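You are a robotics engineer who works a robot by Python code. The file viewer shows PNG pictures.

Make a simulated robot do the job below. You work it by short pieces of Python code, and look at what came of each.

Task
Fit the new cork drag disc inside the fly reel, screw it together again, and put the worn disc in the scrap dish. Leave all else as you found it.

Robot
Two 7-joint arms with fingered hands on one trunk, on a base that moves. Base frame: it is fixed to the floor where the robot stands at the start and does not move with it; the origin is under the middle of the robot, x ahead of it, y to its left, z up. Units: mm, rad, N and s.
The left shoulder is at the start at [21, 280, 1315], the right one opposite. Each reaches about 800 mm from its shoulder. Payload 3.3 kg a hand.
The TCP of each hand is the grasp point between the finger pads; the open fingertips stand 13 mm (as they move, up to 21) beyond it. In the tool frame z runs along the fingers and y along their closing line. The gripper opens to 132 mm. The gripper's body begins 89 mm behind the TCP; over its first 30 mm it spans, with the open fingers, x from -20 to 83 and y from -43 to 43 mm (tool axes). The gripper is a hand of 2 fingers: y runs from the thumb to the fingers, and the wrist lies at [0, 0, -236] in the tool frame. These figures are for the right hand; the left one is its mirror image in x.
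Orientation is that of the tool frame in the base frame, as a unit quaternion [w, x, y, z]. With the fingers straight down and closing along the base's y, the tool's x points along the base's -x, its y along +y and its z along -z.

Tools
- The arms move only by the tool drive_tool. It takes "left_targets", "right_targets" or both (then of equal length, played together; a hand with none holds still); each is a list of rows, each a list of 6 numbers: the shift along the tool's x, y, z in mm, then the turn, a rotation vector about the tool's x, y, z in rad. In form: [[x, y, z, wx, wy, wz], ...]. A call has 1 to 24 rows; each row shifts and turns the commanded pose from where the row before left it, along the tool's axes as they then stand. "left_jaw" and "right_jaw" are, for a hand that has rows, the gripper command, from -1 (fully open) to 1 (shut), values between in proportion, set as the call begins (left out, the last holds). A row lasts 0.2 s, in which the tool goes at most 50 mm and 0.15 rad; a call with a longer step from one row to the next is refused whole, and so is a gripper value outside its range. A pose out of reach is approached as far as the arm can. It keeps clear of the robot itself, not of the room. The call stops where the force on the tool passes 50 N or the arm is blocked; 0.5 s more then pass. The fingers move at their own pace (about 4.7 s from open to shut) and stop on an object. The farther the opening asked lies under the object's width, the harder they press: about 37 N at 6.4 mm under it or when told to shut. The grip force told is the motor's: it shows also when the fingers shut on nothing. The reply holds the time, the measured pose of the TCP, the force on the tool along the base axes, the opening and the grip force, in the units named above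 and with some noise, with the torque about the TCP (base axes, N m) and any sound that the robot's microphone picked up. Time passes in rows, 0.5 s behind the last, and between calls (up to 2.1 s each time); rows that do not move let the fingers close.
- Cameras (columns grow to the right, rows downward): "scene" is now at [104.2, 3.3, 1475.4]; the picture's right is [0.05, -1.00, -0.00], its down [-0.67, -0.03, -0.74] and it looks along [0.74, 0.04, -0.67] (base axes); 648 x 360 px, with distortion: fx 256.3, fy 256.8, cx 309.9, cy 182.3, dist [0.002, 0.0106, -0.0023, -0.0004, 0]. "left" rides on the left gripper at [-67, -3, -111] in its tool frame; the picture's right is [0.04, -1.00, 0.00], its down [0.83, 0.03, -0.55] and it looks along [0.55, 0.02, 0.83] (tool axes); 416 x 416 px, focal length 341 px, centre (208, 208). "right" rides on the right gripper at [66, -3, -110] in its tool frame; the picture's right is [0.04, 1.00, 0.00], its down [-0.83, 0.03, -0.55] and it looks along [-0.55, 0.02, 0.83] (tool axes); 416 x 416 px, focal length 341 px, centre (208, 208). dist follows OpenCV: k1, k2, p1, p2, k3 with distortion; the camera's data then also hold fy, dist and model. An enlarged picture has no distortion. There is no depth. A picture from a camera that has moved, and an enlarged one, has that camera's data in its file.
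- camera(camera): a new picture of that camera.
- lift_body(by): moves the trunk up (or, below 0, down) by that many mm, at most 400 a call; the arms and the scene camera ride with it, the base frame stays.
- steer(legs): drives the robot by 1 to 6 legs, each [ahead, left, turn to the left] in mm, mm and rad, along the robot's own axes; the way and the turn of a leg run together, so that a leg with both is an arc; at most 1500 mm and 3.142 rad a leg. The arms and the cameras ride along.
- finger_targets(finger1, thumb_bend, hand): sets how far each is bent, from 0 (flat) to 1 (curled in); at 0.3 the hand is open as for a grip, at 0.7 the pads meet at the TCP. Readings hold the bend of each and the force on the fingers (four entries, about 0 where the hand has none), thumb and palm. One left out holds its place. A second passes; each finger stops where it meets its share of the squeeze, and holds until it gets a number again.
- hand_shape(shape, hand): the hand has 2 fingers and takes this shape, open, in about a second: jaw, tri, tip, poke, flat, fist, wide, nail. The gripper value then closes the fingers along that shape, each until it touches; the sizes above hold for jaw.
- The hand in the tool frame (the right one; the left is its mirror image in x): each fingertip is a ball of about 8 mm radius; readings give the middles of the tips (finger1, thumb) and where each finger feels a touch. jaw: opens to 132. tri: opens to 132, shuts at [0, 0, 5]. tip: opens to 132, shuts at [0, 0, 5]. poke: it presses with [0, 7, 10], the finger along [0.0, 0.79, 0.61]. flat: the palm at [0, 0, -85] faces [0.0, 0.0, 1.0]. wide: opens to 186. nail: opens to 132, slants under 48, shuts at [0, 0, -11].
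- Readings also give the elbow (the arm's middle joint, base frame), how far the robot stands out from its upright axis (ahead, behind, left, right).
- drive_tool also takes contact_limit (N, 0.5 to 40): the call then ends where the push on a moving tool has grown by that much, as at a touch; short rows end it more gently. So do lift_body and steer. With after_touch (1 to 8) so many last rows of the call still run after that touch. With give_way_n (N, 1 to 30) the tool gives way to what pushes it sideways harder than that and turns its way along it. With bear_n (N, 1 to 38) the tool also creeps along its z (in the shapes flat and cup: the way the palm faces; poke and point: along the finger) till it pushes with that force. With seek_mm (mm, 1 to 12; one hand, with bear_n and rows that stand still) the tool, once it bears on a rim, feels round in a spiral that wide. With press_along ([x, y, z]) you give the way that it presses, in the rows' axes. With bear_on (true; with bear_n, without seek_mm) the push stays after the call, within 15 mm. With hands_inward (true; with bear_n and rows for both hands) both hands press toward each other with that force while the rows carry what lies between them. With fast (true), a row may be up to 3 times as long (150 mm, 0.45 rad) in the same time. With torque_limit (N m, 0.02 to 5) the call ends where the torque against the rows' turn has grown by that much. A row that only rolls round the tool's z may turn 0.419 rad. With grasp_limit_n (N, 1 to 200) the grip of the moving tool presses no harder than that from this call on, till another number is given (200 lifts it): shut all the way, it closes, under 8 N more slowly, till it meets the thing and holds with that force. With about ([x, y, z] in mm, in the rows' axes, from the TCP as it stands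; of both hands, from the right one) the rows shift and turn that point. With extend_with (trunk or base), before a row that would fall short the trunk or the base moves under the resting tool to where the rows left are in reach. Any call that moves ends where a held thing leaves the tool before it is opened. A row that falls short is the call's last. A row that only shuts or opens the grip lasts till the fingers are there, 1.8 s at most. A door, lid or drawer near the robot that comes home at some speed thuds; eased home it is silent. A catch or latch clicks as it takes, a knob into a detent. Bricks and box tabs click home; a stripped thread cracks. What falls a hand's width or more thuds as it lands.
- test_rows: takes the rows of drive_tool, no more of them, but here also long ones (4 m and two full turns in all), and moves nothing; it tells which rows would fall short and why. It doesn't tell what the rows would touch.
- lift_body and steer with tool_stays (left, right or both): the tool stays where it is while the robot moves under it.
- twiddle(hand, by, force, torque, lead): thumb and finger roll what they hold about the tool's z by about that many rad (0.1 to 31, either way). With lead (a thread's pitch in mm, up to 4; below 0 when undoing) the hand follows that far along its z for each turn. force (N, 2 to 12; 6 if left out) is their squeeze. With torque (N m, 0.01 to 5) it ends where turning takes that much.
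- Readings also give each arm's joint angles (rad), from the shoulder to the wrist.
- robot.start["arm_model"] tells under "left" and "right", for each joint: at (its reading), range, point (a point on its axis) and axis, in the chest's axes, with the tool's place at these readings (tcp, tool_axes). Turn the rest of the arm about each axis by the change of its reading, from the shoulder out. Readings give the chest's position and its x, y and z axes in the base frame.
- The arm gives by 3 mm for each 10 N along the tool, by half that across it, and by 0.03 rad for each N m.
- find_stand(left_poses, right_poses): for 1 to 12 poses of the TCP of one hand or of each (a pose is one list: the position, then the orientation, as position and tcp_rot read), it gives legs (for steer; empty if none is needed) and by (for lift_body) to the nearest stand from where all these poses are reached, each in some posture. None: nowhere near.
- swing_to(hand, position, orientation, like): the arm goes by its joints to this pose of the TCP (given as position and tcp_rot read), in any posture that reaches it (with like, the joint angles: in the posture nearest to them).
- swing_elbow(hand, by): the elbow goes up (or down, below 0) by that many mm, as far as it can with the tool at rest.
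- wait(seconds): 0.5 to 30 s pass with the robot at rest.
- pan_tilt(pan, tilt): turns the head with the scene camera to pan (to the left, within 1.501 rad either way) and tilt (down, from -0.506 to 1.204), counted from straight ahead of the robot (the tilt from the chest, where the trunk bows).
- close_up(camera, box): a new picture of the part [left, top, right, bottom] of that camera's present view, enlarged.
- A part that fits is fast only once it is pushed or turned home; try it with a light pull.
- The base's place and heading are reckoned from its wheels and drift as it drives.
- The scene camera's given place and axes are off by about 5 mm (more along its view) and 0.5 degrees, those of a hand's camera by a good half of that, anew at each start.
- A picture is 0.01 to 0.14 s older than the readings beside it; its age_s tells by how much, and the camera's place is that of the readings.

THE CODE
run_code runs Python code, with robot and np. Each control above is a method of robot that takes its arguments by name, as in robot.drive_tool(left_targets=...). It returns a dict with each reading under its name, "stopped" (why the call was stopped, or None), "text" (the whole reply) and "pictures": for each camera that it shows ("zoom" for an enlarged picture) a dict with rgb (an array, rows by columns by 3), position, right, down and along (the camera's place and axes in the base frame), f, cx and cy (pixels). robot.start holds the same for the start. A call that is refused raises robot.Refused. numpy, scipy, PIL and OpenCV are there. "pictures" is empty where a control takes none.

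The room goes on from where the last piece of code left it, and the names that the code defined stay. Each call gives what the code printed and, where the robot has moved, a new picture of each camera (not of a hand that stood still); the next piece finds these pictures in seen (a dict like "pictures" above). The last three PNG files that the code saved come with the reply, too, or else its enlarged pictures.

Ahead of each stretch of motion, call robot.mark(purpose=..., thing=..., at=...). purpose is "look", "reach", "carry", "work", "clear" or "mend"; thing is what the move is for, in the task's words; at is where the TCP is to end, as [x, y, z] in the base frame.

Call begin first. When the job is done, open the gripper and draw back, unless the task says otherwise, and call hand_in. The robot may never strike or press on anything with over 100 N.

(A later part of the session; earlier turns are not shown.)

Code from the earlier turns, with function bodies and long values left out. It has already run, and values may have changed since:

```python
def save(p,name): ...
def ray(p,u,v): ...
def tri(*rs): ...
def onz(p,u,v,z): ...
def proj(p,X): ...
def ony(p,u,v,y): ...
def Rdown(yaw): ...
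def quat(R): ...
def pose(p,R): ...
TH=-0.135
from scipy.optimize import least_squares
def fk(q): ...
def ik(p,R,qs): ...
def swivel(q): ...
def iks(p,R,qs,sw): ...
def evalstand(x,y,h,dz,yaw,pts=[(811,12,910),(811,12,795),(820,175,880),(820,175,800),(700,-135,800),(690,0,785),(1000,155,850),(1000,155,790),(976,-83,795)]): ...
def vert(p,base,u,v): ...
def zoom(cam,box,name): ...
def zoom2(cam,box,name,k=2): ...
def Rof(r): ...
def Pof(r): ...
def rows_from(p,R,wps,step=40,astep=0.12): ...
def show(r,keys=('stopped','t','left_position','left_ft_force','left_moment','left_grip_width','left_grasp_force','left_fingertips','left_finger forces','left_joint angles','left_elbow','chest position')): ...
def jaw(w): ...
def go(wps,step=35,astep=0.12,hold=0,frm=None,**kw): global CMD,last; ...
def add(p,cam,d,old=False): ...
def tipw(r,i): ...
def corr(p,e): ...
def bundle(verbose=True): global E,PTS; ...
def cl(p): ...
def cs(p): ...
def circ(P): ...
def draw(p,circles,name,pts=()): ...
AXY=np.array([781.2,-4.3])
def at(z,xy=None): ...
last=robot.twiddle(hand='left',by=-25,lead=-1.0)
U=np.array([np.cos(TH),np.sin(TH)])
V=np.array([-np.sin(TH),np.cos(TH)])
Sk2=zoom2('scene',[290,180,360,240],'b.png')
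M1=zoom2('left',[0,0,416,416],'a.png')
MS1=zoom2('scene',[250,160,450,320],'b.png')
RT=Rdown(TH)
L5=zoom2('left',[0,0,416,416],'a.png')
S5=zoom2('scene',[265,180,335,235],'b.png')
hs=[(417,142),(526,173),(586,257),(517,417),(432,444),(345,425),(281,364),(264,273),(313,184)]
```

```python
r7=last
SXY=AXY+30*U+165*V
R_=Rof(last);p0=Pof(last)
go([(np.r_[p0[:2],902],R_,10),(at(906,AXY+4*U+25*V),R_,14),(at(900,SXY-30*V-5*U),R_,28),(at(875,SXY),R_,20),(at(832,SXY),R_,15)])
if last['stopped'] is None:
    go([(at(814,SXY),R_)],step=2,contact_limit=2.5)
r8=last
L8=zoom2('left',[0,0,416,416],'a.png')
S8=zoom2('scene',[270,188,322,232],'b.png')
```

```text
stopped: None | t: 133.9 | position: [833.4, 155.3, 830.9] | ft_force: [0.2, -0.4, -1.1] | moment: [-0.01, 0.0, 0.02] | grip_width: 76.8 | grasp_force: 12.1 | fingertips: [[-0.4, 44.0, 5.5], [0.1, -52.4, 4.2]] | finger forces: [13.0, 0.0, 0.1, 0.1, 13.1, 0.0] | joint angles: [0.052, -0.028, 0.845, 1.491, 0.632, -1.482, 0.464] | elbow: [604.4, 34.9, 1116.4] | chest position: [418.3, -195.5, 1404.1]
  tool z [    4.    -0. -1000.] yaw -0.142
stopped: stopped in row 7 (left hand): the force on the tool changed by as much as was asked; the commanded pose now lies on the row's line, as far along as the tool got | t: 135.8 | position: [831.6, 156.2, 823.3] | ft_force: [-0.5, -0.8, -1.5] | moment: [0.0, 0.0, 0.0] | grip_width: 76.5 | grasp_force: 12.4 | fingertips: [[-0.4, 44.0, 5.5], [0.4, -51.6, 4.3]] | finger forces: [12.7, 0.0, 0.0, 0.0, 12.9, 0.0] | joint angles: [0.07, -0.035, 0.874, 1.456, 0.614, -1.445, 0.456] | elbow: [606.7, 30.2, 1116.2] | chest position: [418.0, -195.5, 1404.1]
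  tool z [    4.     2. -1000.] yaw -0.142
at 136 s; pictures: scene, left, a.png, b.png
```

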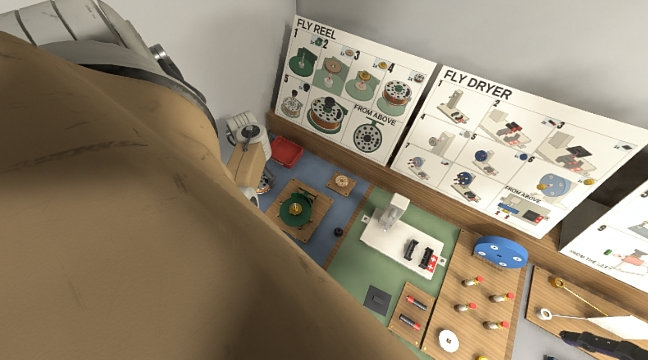

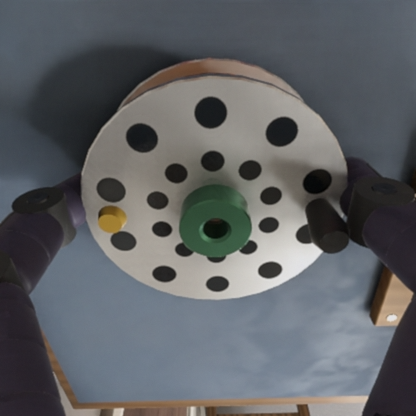

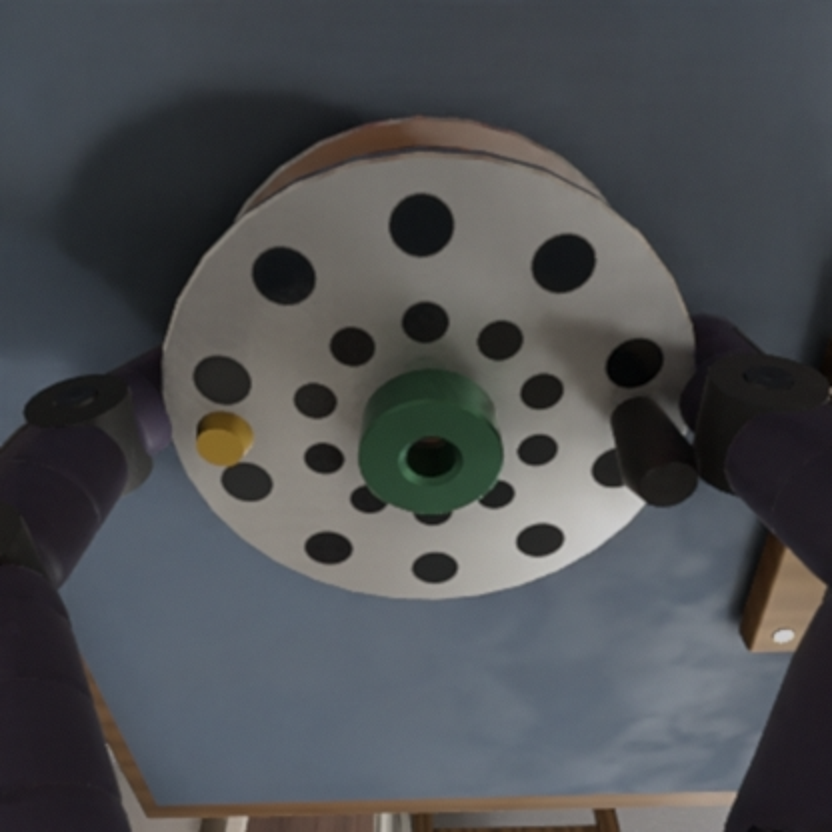

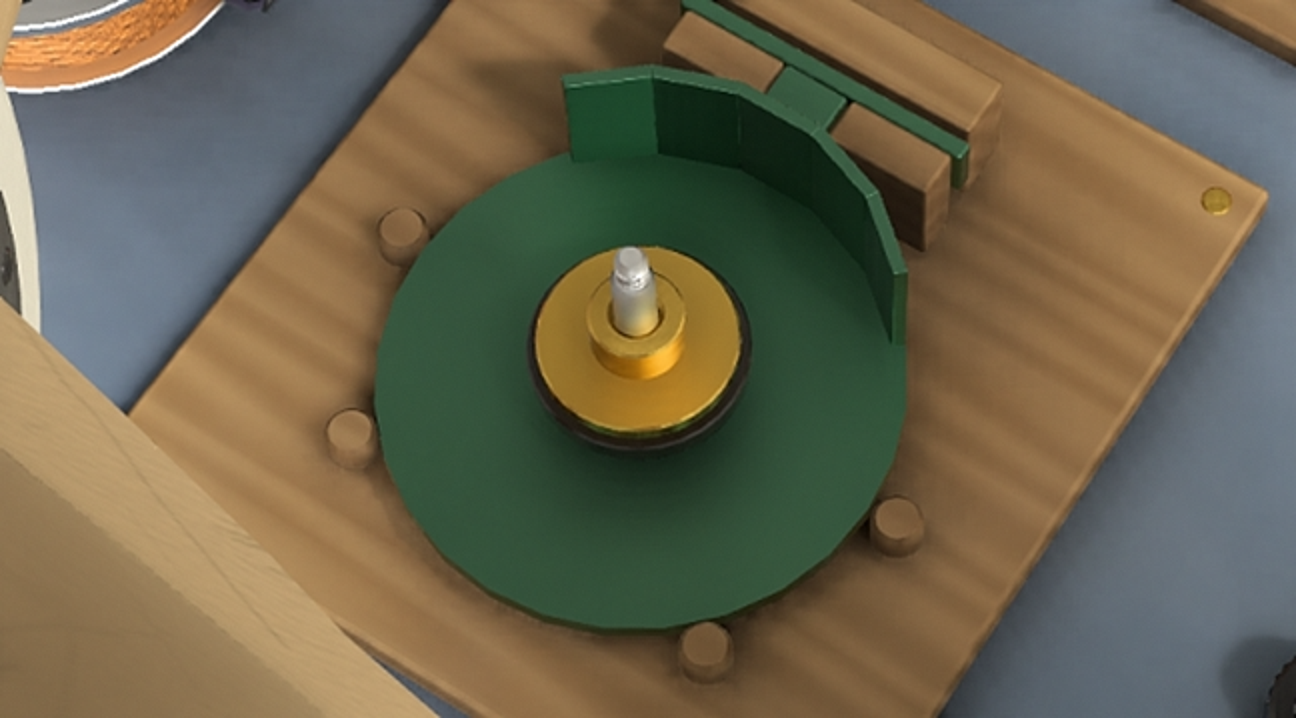

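```python
robot.mark(purpose='clear',thing='fly reel spool',at=at(875,SXY).tolist())
go([(Pof(last)+[0,0,-0.8],Rof(last))],hold=2,left_jaw=jaw(106))
r9=last;L9=zoom2('left',[0,0,416,416],'a.png')
go([(at(868,SXY),RT)],step=16)
robot.mark(purpose='reach',thing='brass pressure plate',at=at(842).tolist())
go([(at(890,SXY-50*V-10*U),RT),(at(890,AXY+20*V),RT),(at(880),RT)],step=22,left_jaw=jaw(30))
r10=last
L10=zoom2('left',[90,20,330,260],'b.png')
S10=zoom2('scene',[270,188,322,232],'c.png')
```

```text
stopped: None | t: 137.3 | position: [832.0, 155.0, 821.9] | ft_force: [0.9, 0.3, -0.2] | moment: [0.03, 0.0, 0.0] | grip_width: 107.6 | grasp_force: 0.0 | fingertips: [[0.2, 61.6, 5.4], [0.0, -62.1, 4.4]] | finger forces: [0.0, 0.0, 0.0, 0.0, 0.0, 0.0] | joint angles: [0.072, -0.035, 0.878, 1.454, 0.611, -1.44, 0.454] | elbow: [606.7, 30.2, 1116.2] | chest position: [417.9, -195.6, 1404.1]
  tool z [    4.     2. -1000.] yaw -0.142
stopped: None | t: 138.4 | position: [833.9, 154.1, 868.9] | ft_force: [0.7, 0.4, -0.5] | moment: [0.0, -0.03, 0.0] | grip_width: 107.6 | grasp_force: 0.1 | fingertips: [[0.2, 61.6, 5.4], [0.0, -62.1, 4.4]] | finger forces: [0.0, 0.0, 0.0, 0.0, 0.1, 0.1] | joint angles: [-0.038, 0.037, 0.703, 1.644, 0.71, -1.649, 0.536] | elbow: [589.1, 63.1, 1114.1] | chest position: [417.8, -195.4, 1404.1]
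  tool z [    4.     2. -1000.] yaw -0.132
stopped: None | t: 140.7 | position: [783.0, -3.4, 880.1] | ft_force: [0.8, 0.2, 0.1] | moment: [-0.02, 0.02, -0.02] | grip_width: 27.9 | grasp_force: 0.0 | fingertips: [[-0.3, 22.1, 5.2], [0.1, -24.1, 4.8]] | finger forces: [0.1, 0.0, 0.1, 0.1, 0.1, 0.0] | joint angles: [-0.25, 0.106, -0.031, 1.916, 0.791, -1.703, 1.216] | elbow: [545.2, 90.1, 1118.9] | chest position: [416.0, -196.3, 1405.0]
  tool z [   -6.     2. -1000.] yaw -0.132
at 141 s; pictures: scene, left, a.png, b.png, c.png
```

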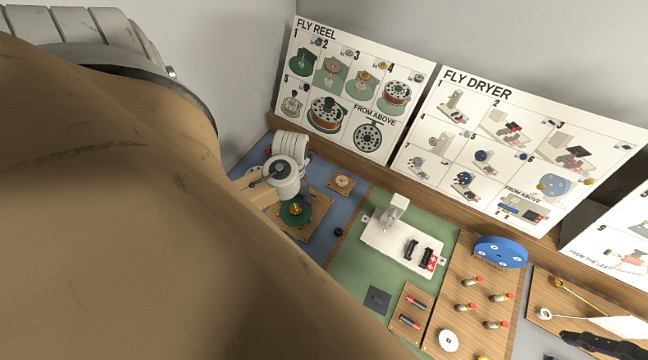

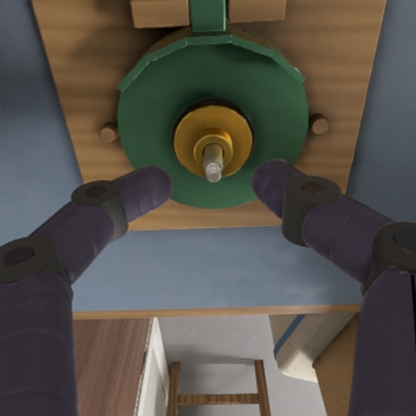

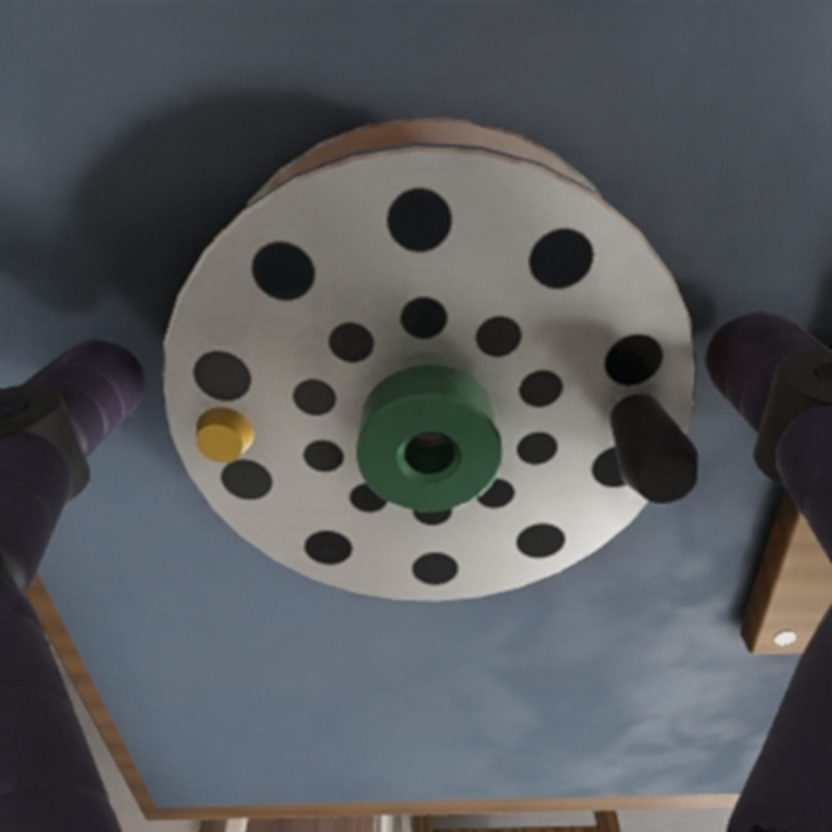

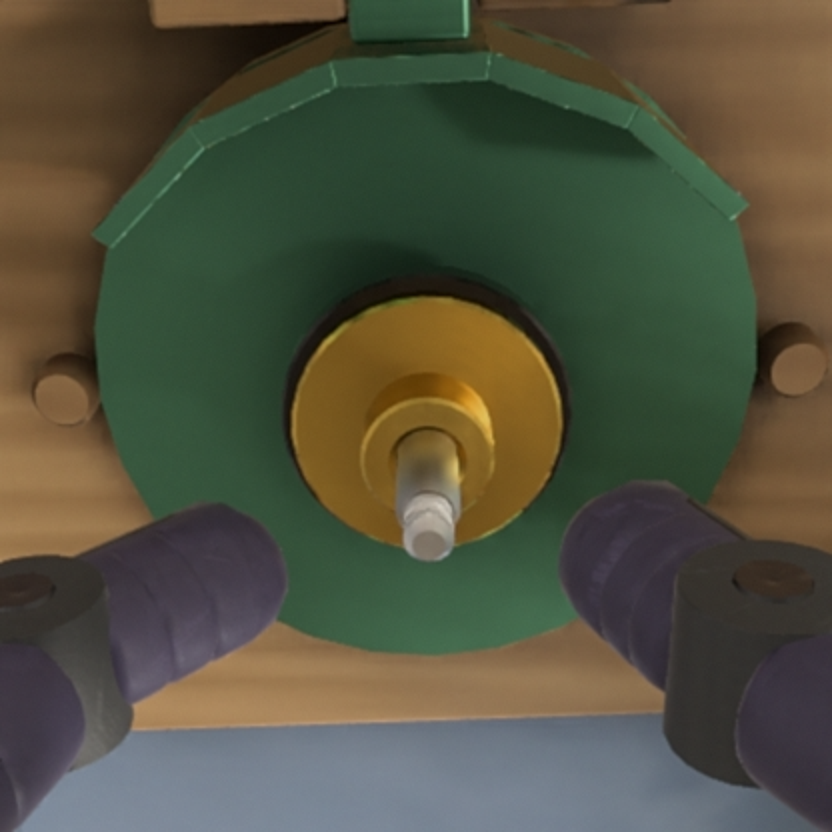

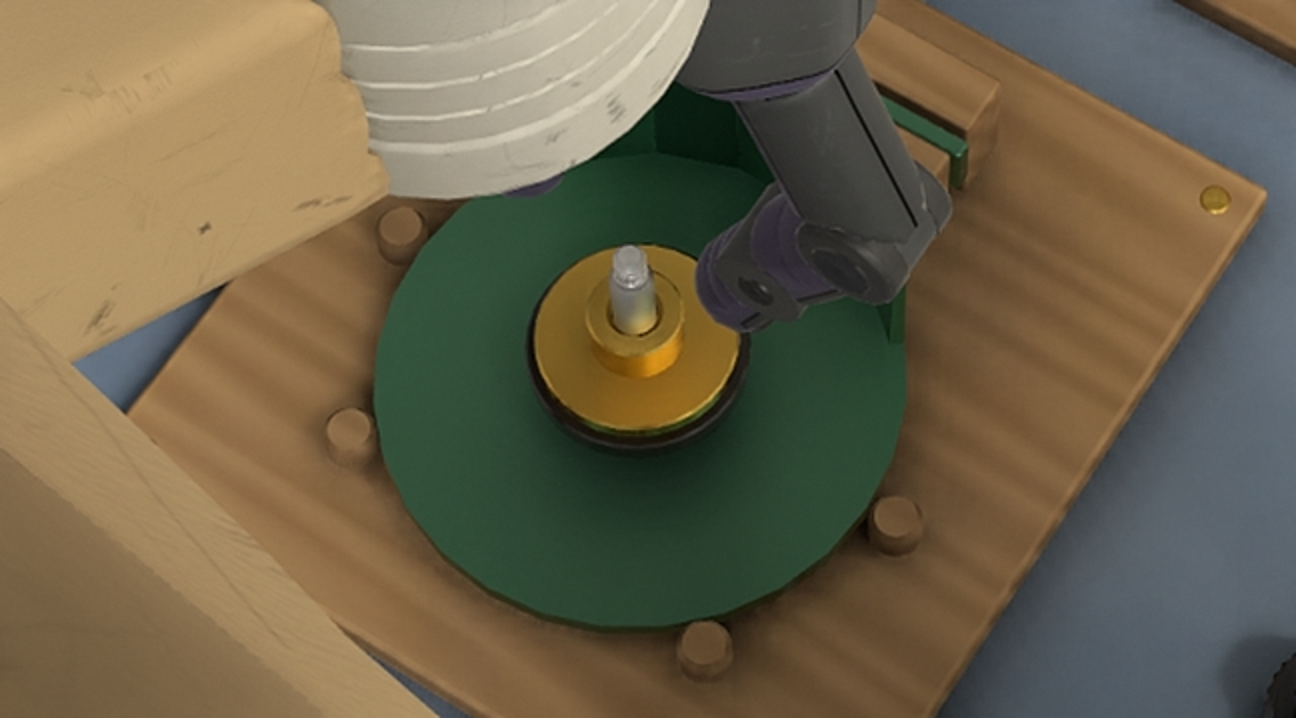

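```python
def fitc(views,x0,fixr=None,fixz=None):
    def f(x):
        z=x[2] if fixz is None else fixz; r=x[3] if fixr is None else fixr
        return [np.linalg.norm(onz(p,*uv,z)[:2]-x[:2])-r for p,uvs in views for uv in uvs]
    s=least_squares(f,np.array(x0,float));return s.x,round(float(np.std(s.fun)),2)
a,b=cl(L10),cs(S10)
print('spindle',tri(ray(a,428,545),ray(b,629,259)))
print('hub top',fitc([(a,[(361,457),(495,455),(428,397),(385,503)]),(b,[(586,315),(684,312),(636,357),(604,279)])],[781,-4,838,9]))
print('hub base',fitc([(a,[(428,372),(385,385),(468,385)]),(b,[(637,377),(604,364),(670,363)])],[781,-4,828,9]))
print('flange top',fitc([(a,[(292,425),(563,420),(428,297),(360,531),(495,530)]),(b,[(535,345),(739,352),(638,430),(655,246),(560,278)])],[781,-4,828,19]))
print('disc top',fitc([(a,[(283,420),(571,412),(428,282)]),(b,[(527,350),(750,352),(638,444)])],[781,-4,824,20]))
print('disc bottom',fitc([(a,[(428,273),(340,300),(515,300)]),(b,[(638,455),(560,427),(720,423)])],[781,-4,820,20]))
print('floor',fitc([(a,[(96,340),(757,330),(428,654)]),(b,[(375,400),(906,385),(640,627),(500,179)])],[781,-4,810,50]))
```

```text
spindle (array([779.99,  -3.64, 861.93]), [0.58, 0.58])
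hub top (array([780.37,  -3.8 , 838.99,   8.98]), 0.33)
hub base (array([780.57,  -3.73, 828.85,   8.45]), 0.29)
flange top (array([780.33,  -3.86, 828.97,  19.05]), 0.37)
disc top (array([780.31,  -3.89, 826.85,  20.67]), 0.53)
disc bottom (array([779.97,  -4.08, 821.8 ,  20.49]), 0.39)
floor (array([780.53,  -3.77, 811.39,  50.45]), 0.35)
at 141 s; pictures: none, as the robot has not moved
```

```python
AXY=np.array([780.5,-3.8])
go([(at(853,AXY+0.5*V),RT)],step=10,left_jaw=jaw(24))
go([(at(838,AXY+0.5*V),RT)],step=2,contact_limit=4)
r11=last
L11=zoom2('left',[110,100,310,300],'a.png')
S11=zoom2('scene',[275,193,317,227],'b.png')
```

```text
stopped: None | t: 141.8 | position: [777.9, -2.5, 852.1] | ft_force: [-0.1, 0.4, -0.3] | moment: [0.02, 0.01, -0.01] | grip_width: 23.1 | grasp_force: 0.0 | fingertips: [[-0.6, 20.6, 4.9], [-0.6, -20.8, 5.0]] | finger forces: [0.0, 0.0, 0.0, 0.0, 0.0, 0.0] | joint angles: [-0.244, -0.005, 0.058, 1.822, 0.778, -1.58, 1.112] | elbow: [529.7, 61.6, 1117.4] | chest position: [415.8, -196.2, 1405.0]
  tool z [   -2.     4. -1000.] yaw -0.132
stopped: stopped in row 8 (left hand): the force on the tool changed by as much as was asked; the commanded pose now lies on the row's line, as far along as the tool got | t: 143.8 | position: [779.8, -3.5, 843.2] | ft_force: [0.9, -0.5, 1.8] | moment: [0.0, -0.01, 0.0] | grip_width: 24.4 | grasp_force: 0.0 | fingertips: [[-0.6, 20.6, 4.9], [-0.6, -20.8, 5.0]] | finger forces: [1.0, 0.1, 0.1, 0.1, 1.0, 0.0] | joint angles: [-0.225, -0.058, 0.117, 1.78, 0.756, -1.531, 1.065] | elbow: [528.6, 46.6, 1116.2] | chest position: [415.8, -196.2, 1405.0]
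  tool z [    6.    -2. -1000.] yaw -0.132
at 144 s; pictures: scene, left, a.png, b.png
```

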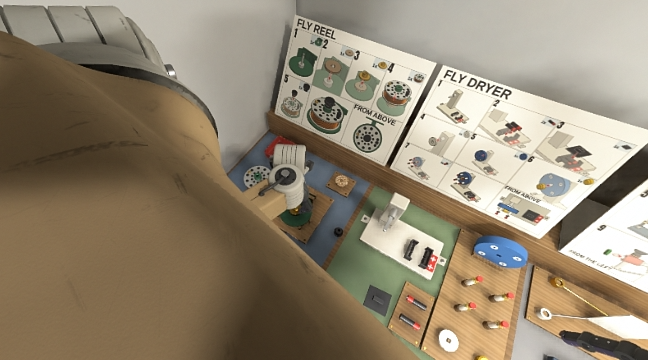

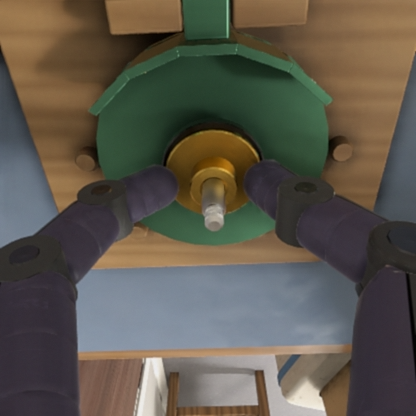

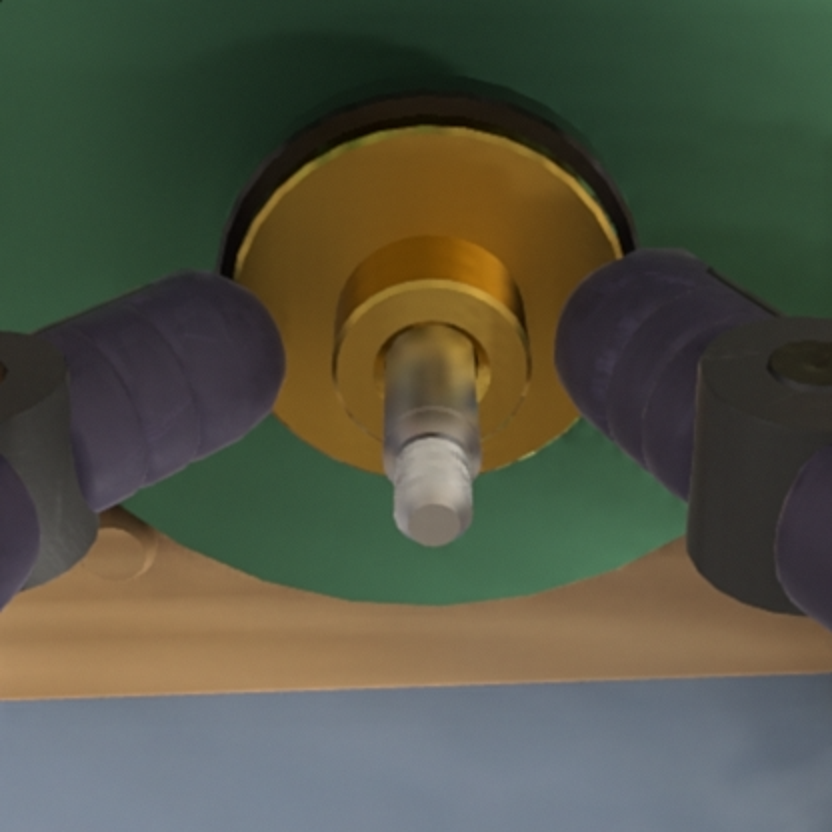

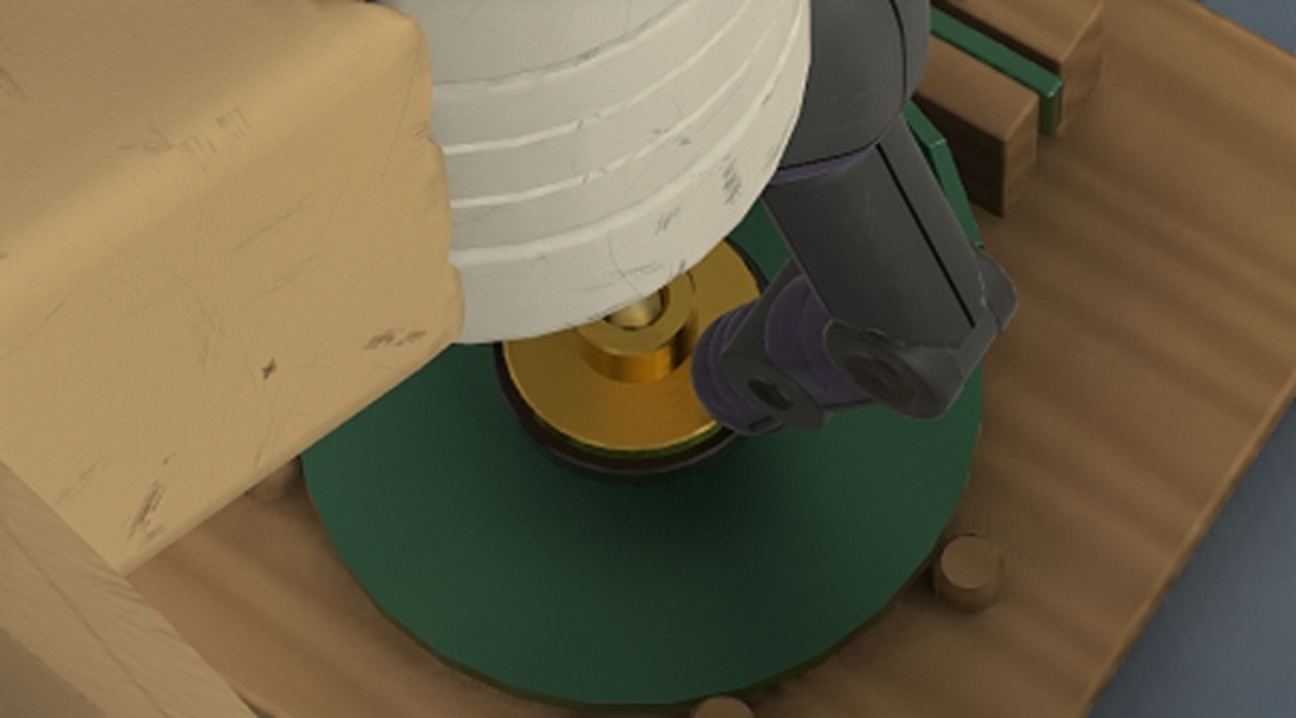

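```python
def intool(r,p,u,v,zt):
    o,d=ray(cl(p),u,v);R=Rof(r);o=R.T@(o-Pof(r));d=R.T@d
    return o+d*(zt-o[2])/d[2]
print('hub top in tool',intool(r11,L11,431,368,2.8),'tips',intool(r11,L11,196,362,4.9),intool(r11,L11,646,340,5.0))
robot.mark(purpose='carry',thing='brass pressure plate',at=at(814,AXY+60*U-118*V).tolist())
go([],hold=4,left_jaw=1.0,grasp_limit_n=5)
r12=last;L12=zoom2('left',[110,100,310,300],'a.png')
if last['left_grasp_force']>3:
    go([(Pof(last)+[0,0,14],Rof(last))],step=4,hold=2)
r13=last;L13=zoom2('left',[110,100,310,300],'b.png')
S13=zoom2('scene',[275,193,317,227],'c.png')
```

```text
hub top in tool [-3.06 -0.72  2.8 ] tips [-3.48 20.5   4.9 ] [ -3.75 -20.07   5.  ]
stopped: None | t: 145.1 | position: [779.5, -3.6, 843.7] | ft_force: [1.0, -0.1, 3.1] | moment: [0.0, -0.01, -0.01] | grip_width: 20.1 | grasp_force: 4.5 | fingertips: [[-0.5, 19.6, 5.0], [-0.2, -19.0, 5.6]] | finger forces: [6.5, 0.0, 0.0, 0.0, 5.9, 0.0] | joint angles: [-0.225, -0.056, 0.113, 1.78, 0.757, -1.532, 1.066] | elbow: [530.0, 46.7, 1116.9] | chest position: [415.6, -196.3, 1405.0]
  tool z [    4.    -2. -1000.] yaw -0.132
stopped: None | t: 146.4 | position: [781.4, -3.9, 856.7] | ft_force: [0.3, -0.6, -0.3] | moment: [-0.03, -0.02, 0.05] | grip_width: 19.4 | grasp_force: 5.1 | fingertips: [[-0.5, 19.6, 5.0], [-0.2, -19.0, 5.6]] | finger forces: [4.9, 0.0, 0.0, 0.1, 5.0, 0.0] | joint angles: [-0.243, 0.003, 0.052, 1.836, 0.778, -1.595, 1.11] | elbow: [530.9, 65.2, 1117.9] | chest position: [415.9, -196.2, 1405.0]
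  tool z [    4.    -2. -1000.] yaw -0.142
at 146 s; pictures: scene, left, a.png, b.png, c.png
```

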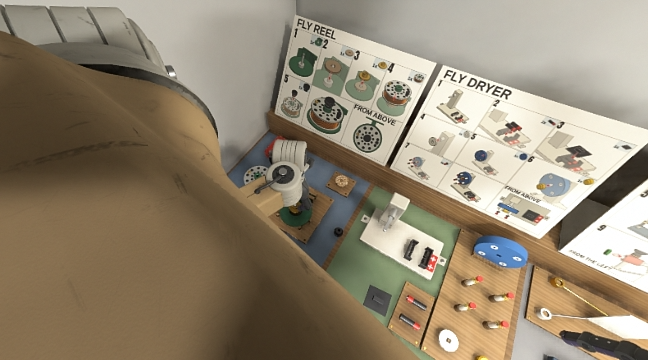

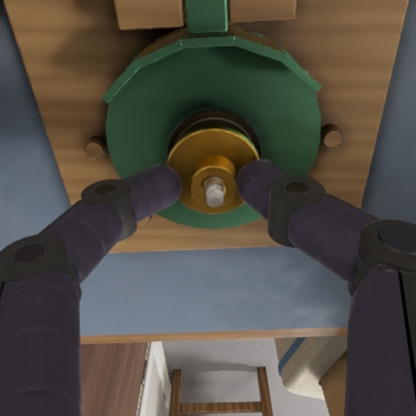

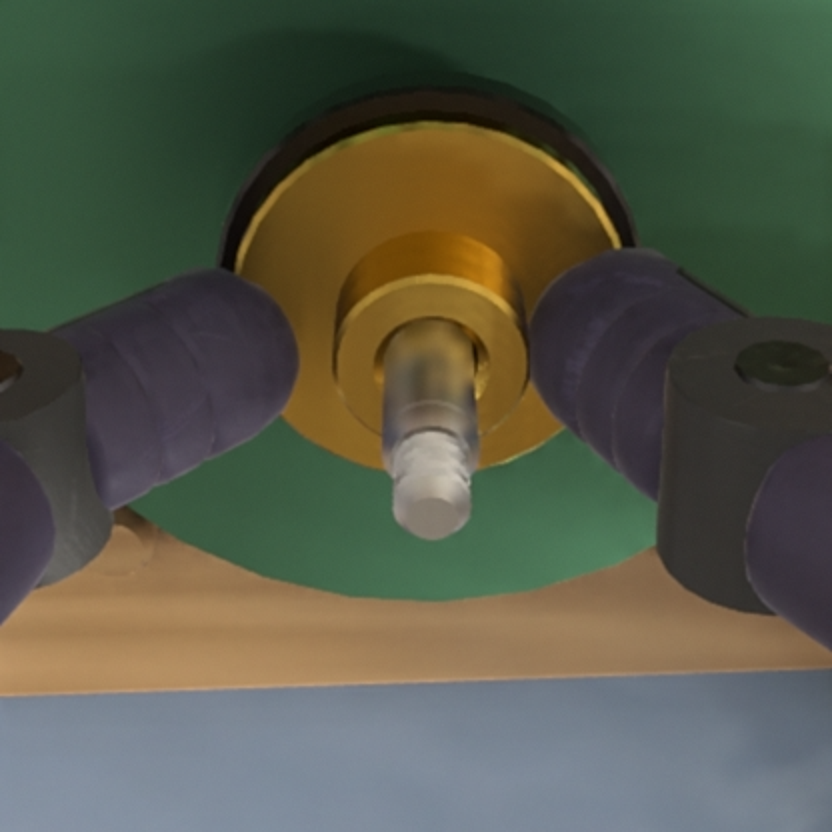

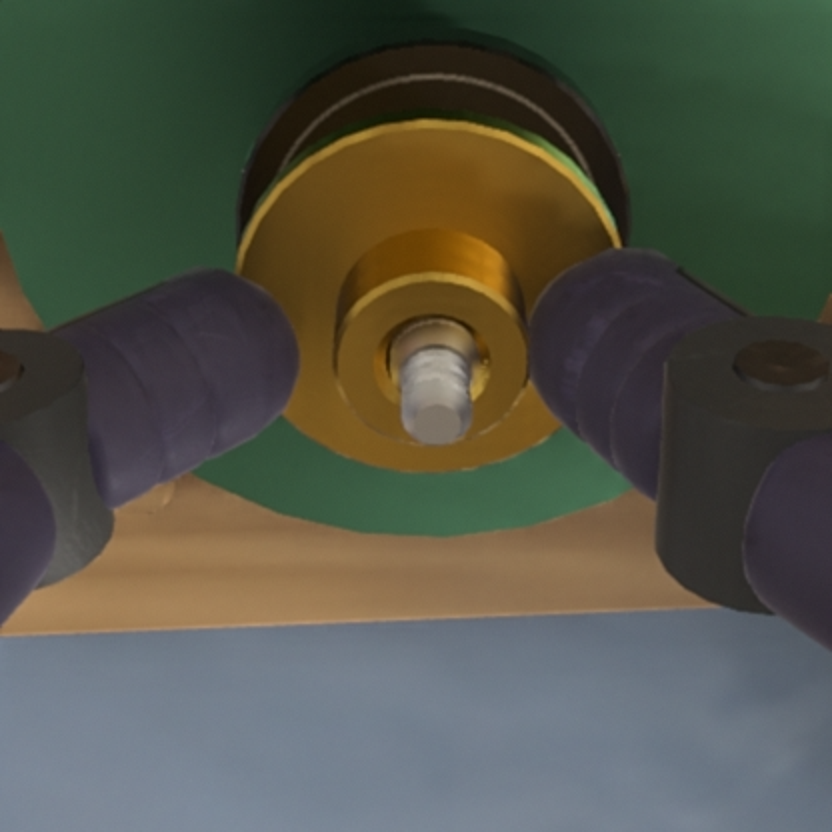

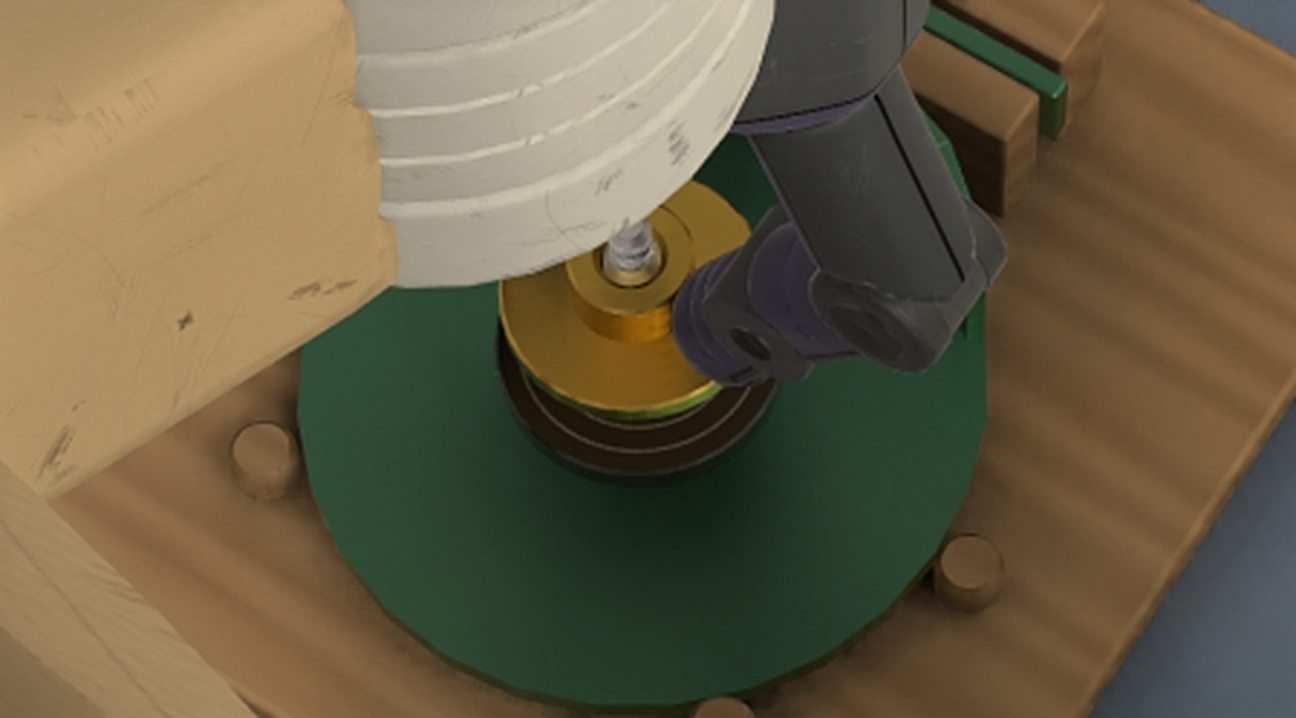

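```python
L14=zoom2('left',[135,135,225,225],'a.png')
zoom2('scene',[292,200,312,216],'b.png')
zoom2('scene',[545,320,605,360],'c.png');
```

```text
at 146 s; pictures: a.png, b.png, c.png
```

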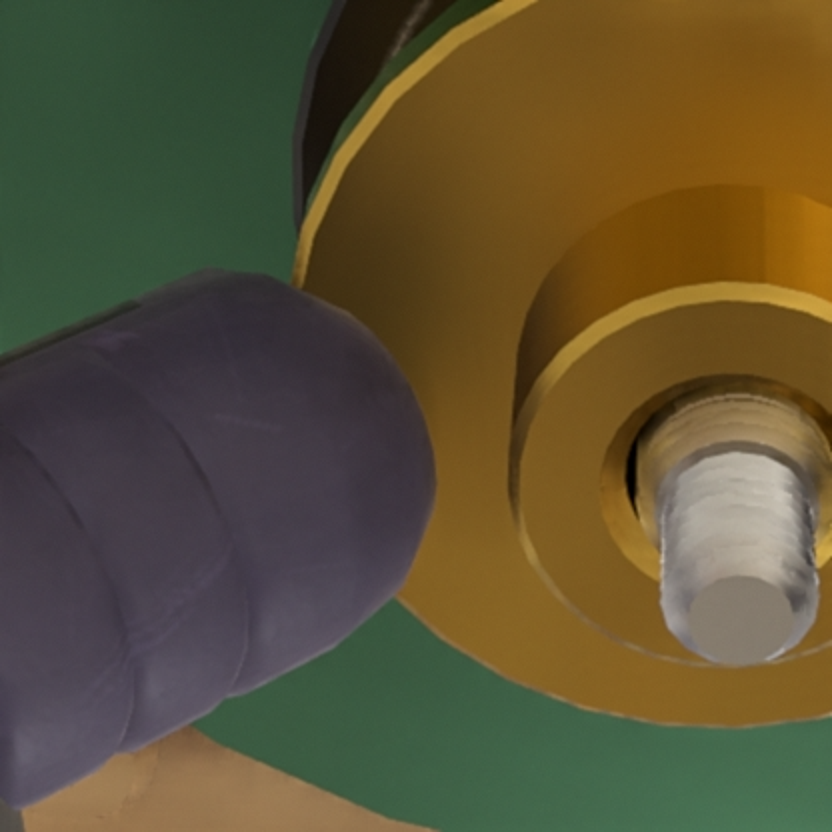

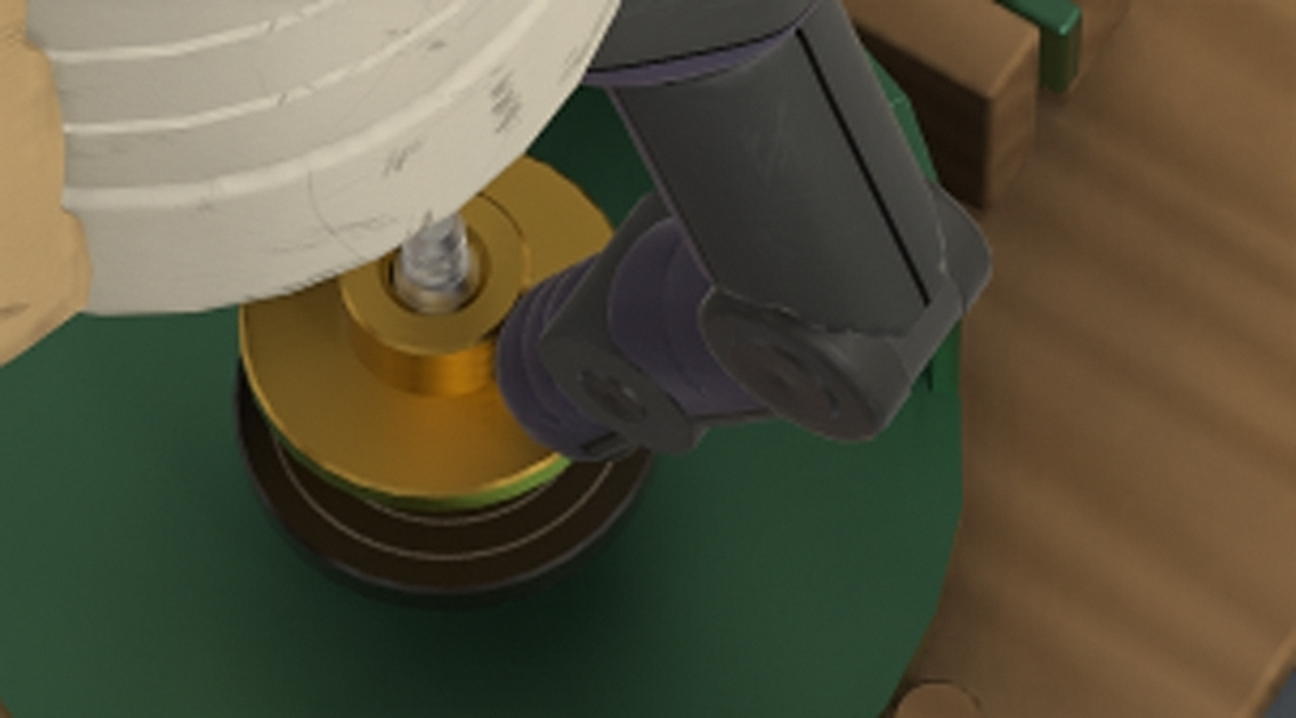

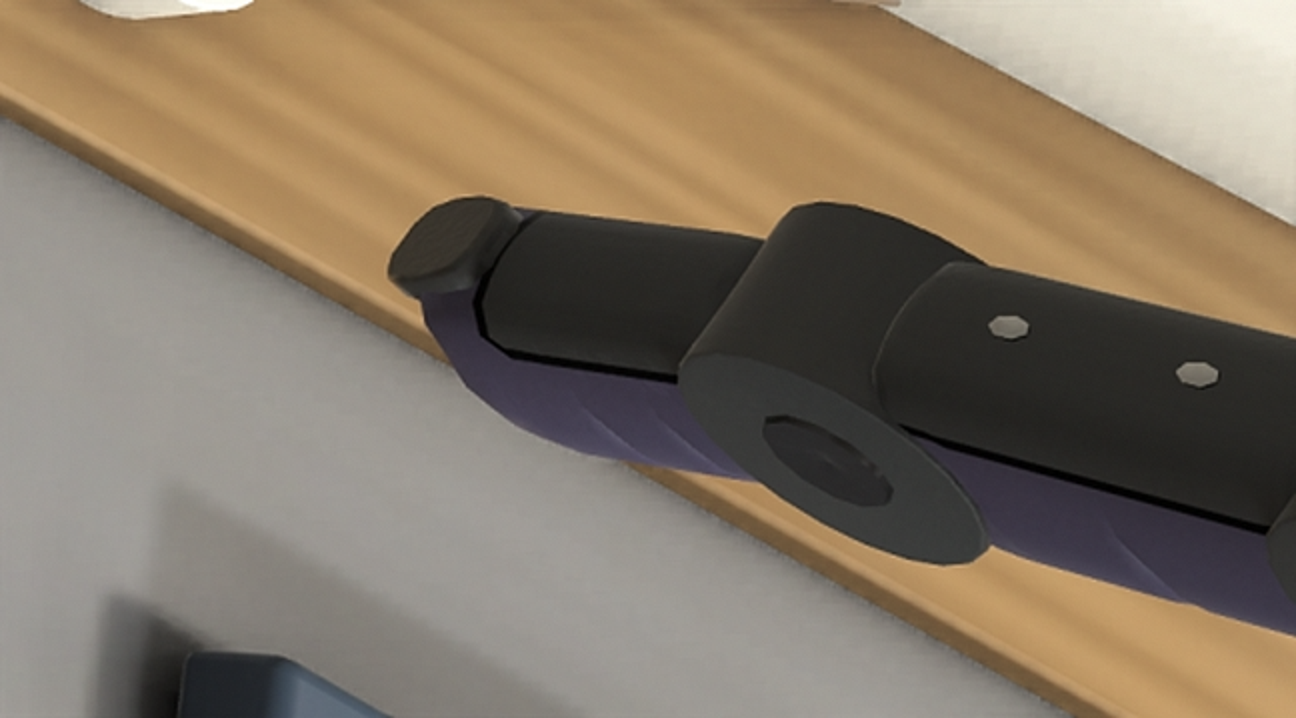

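```python
go([(Pof(last)+[0,0,15],Rof(last))],step=4,hold=3)
r15=last;L15=zoom2('left',[110,100,310,300],'a.png');L15b=zoom2('left',[135,135,225,225],'b.png')
print([ (k,v) for k,v in last.items() if 'touch' in k])
```

```text
stopped: None | t: 147.9 | position: [780.6, -5.0, 871.8] | ft_force: [-0.1, 0.2, -0.4] | moment: [0.0, 0.03, -0.08] | grip_width: 19.3 | grasp_force: 5.0 | fingertips: [[-0.5, 19.6, 5.0], [-0.2, -19.0, 5.6]] | finger forces: [5.0, 0.0, 0.0, 0.1, 4.9, 0.0] | joint angles: [-0.255, 0.068, -0.009, 1.897, 0.794, -1.66, 1.173] | elbow: [540.2, 81.1, 1117.9] | chest position: [415.9, -196.1, 1405.0]
  tool z [    4.    -2. -1000.] yaw -0.142
[('left_touch', [[0.7, 18.5, 13.9], [-0.2, -19.3, 12.5]])]
at 148 s; pictures: scene, left, a.png, b.png
```

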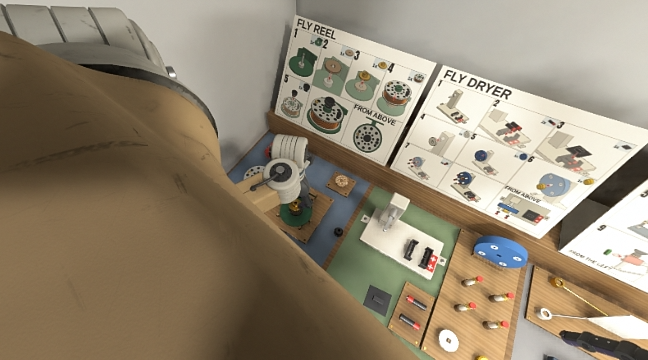

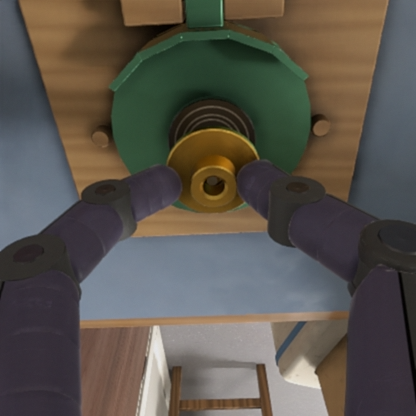

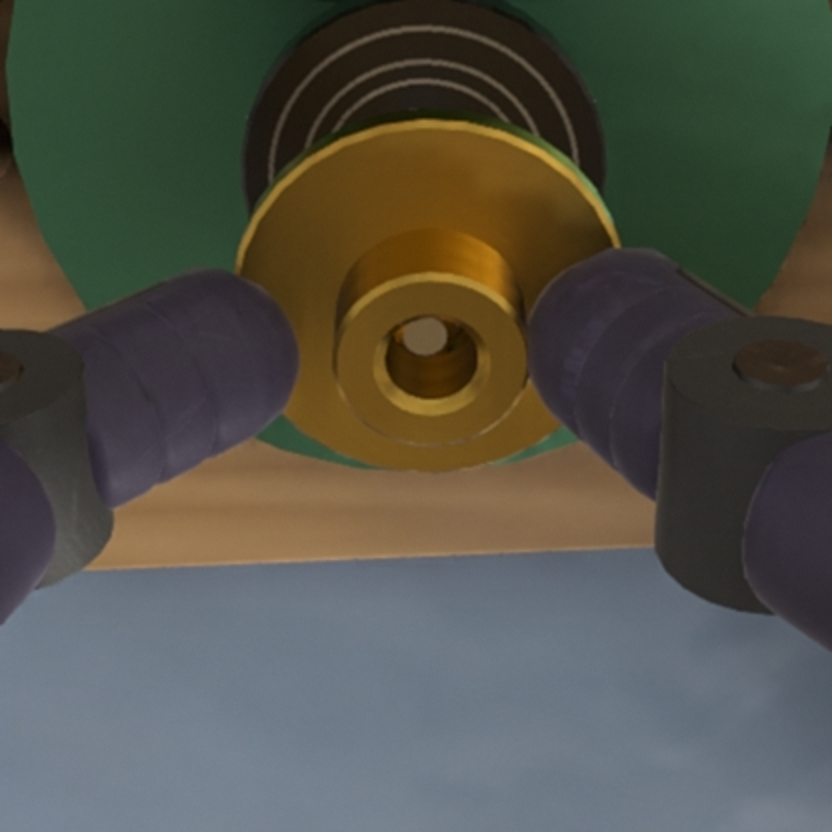

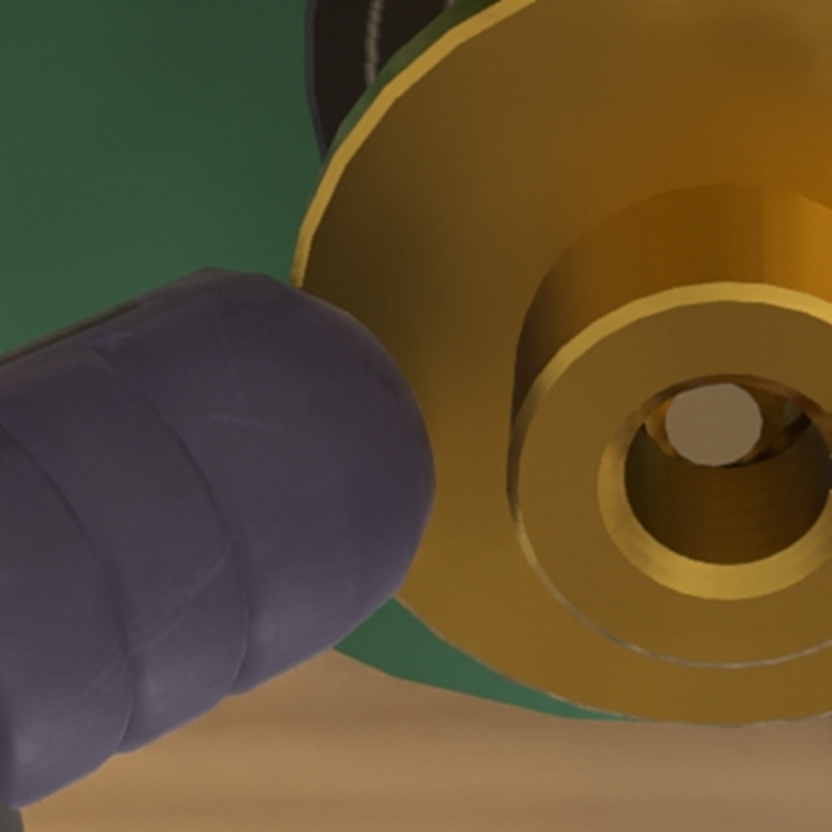

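```python
def show(r,keys=('stopped','t','left_position','left_ft_force','left_mean force','left_grip_width','left_grasp_force','left_fingertips','left_touch','left_finger forces','left_joint angles','left_elbow')):
    print(' | '.join(f"{k.replace('left_','')}: {r.get(k)}" for k in keys if r.get(k) is not None),[ (k,v) for k,v in r.items() if 'sound' in k or 'hear' in k])
    R=Rof(r);print('  tool z',(R[:,2]*1000).round(),'yaw',round(float(np.arctan2(-R[1,0],-R[0,0])),3))
BXY=AXY-52*U+128*V
robot.mark(purpose='carry',thing='brass pressure plate',at=at(815,BXY).tolist())
p0=Pof(last);R_=Rof(last)
wps=[(np.r_[p0[:2],886],R_,5),(at(888,AXY+12*V-5*U),R_,7),(at(872,AXY+70*V-29*U),R_,16),(at(842,BXY-6*V),R_,14),(at(822,BXY),R_,8)]
t=robot.test_rows(left_targets=rows_from(p0,R_,wps));print(t['text'])
if 'every row' in t['text']:
    go(wps)
    if last['stopped'] is None: go([(at(810,BXY),R_)],step=1.2,contact_limit=2.5)
r16=last;L16=zoom2('left',[110,100,310,300],'a.png')
```

```text
left hand would fall short: row 18, 19 (row 18: the arm would meet the robot's body; short by 7.0 mm and 0.0 rad; another posture of the arm reaches the last pose; with extend_with the robot looks for a place from which the rows are in reach)
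left fingertips at the last pose, as now bent (base frame): [[748.0, 150.0, 816.0], [743.0, 113.0, 816.0]]
at 148 s; pictures: scene, a.png
```

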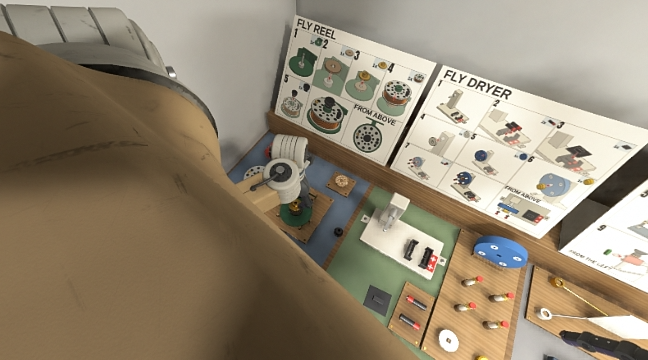

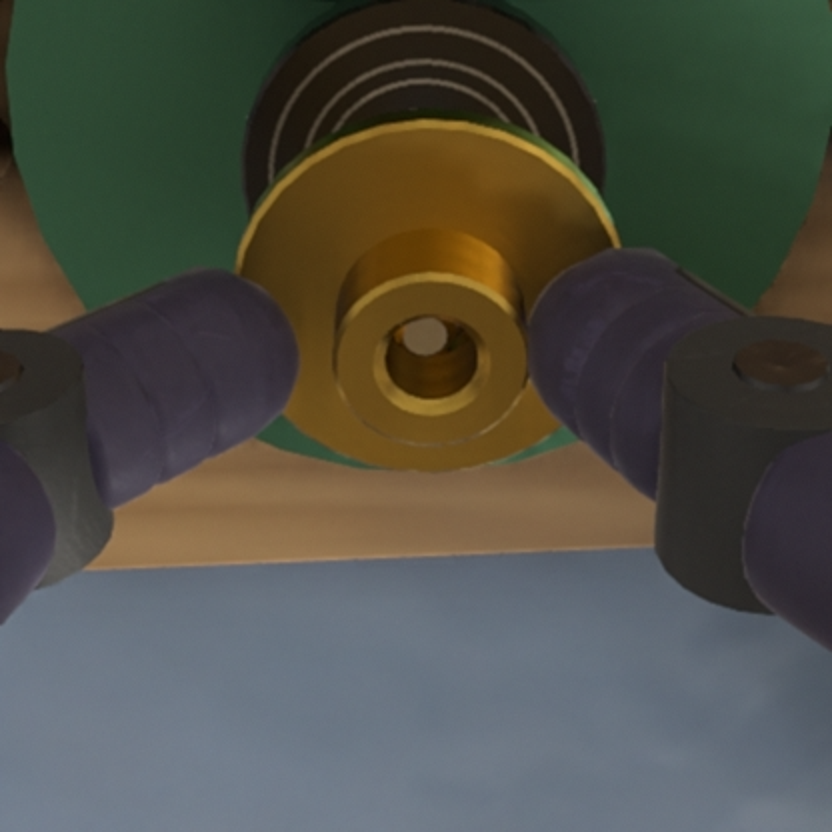

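```python
BXY=AXY+75*U-120*V
robot.mark(purpose='carry',thing='brass pressure plate',at=at(815,BXY).tolist())
d=BXY-AXY
wps=[(np.r_[p0[:2],886],R_,5),(at(888,AXY+0.1*d),R_,7),(at(880,AXY+0.55*d),R_,17),(at(845,AXY+0.95*d),R_,17),(at(822,BXY),R_,8)]
t=robot.test_rows(left_targets=rows_from(p0,R_,wps+[(at(810,BXY),R_)]));print(t['text'])
if 'every row' in t['text']:
    go(wps)
    if last['stopped'] is None: go([(at(810,BXY),R_)],step=1.2,contact_limit=2.5)
r16=last;L16=zoom2('left',[110,100,310,300],'a.png')
S16=zoom2('scene',[310,185,365,240],'b.png')
```

```text
every row is in reach
left fingertips at the last pose, as now bent (base frame): [[841.0, -113.0, 805.0], [836.0, -150.0, 805.0]]
t: 151.8 | position: [836.9, -133.2, 821.8] | ft_force: [-0.2, 0.5, -0.2] | grip_width: 19.3 | grasp_force: 5.1 | fingertips: [[-0.5, 19.6, 5.0], [-0.2, -19.0, 5.6]] | touch: [[0.3, 18.3, 14.0], [-0.7, -19.0, 12.5]] | finger forces: [4.8, 0.0, 0.1, 0.0, 4.8, 0.0] | joint angles: [0.127, -0.11, -0.075, 1.314, 0.66, -1.41, 1.374] | elbow: [607.4, -21.3, 1123.4] []
  tool z [    4.    -2. -1000.] yaw -0.142
stopped: stopped in row 6 (left hand): the force on the tool changed by as much as was asked; the commanded pose now lies on the row's line, as far along as the tool got | t: 153.5 | position: [839.1, -131.2, 817.9] | ft_force: [-0.8, -0.2, -0.6] | grip_width: 19.3 | grasp_force: 5.3 | fingertips: [[-0.5, 19.6, 5.0], [-0.2, -19.0, 5.6]] | touch: [[0.1, 18.3, 14.2], [-0.2, -18.3, 13.8]] | finger forces: [4.9, 0.0, 0.1, 0.0, 5.1, 0.0] | joint angles: [0.136, -0.119, -0.051, 1.288, 0.644, -1.388, 1.37] | elbow: [609.0, -22.6, 1120.6] []
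  tool z [    4.    -2. -1000.] yaw -0.142
at 154 s; pictures: scene, left, a.png, b.png
```

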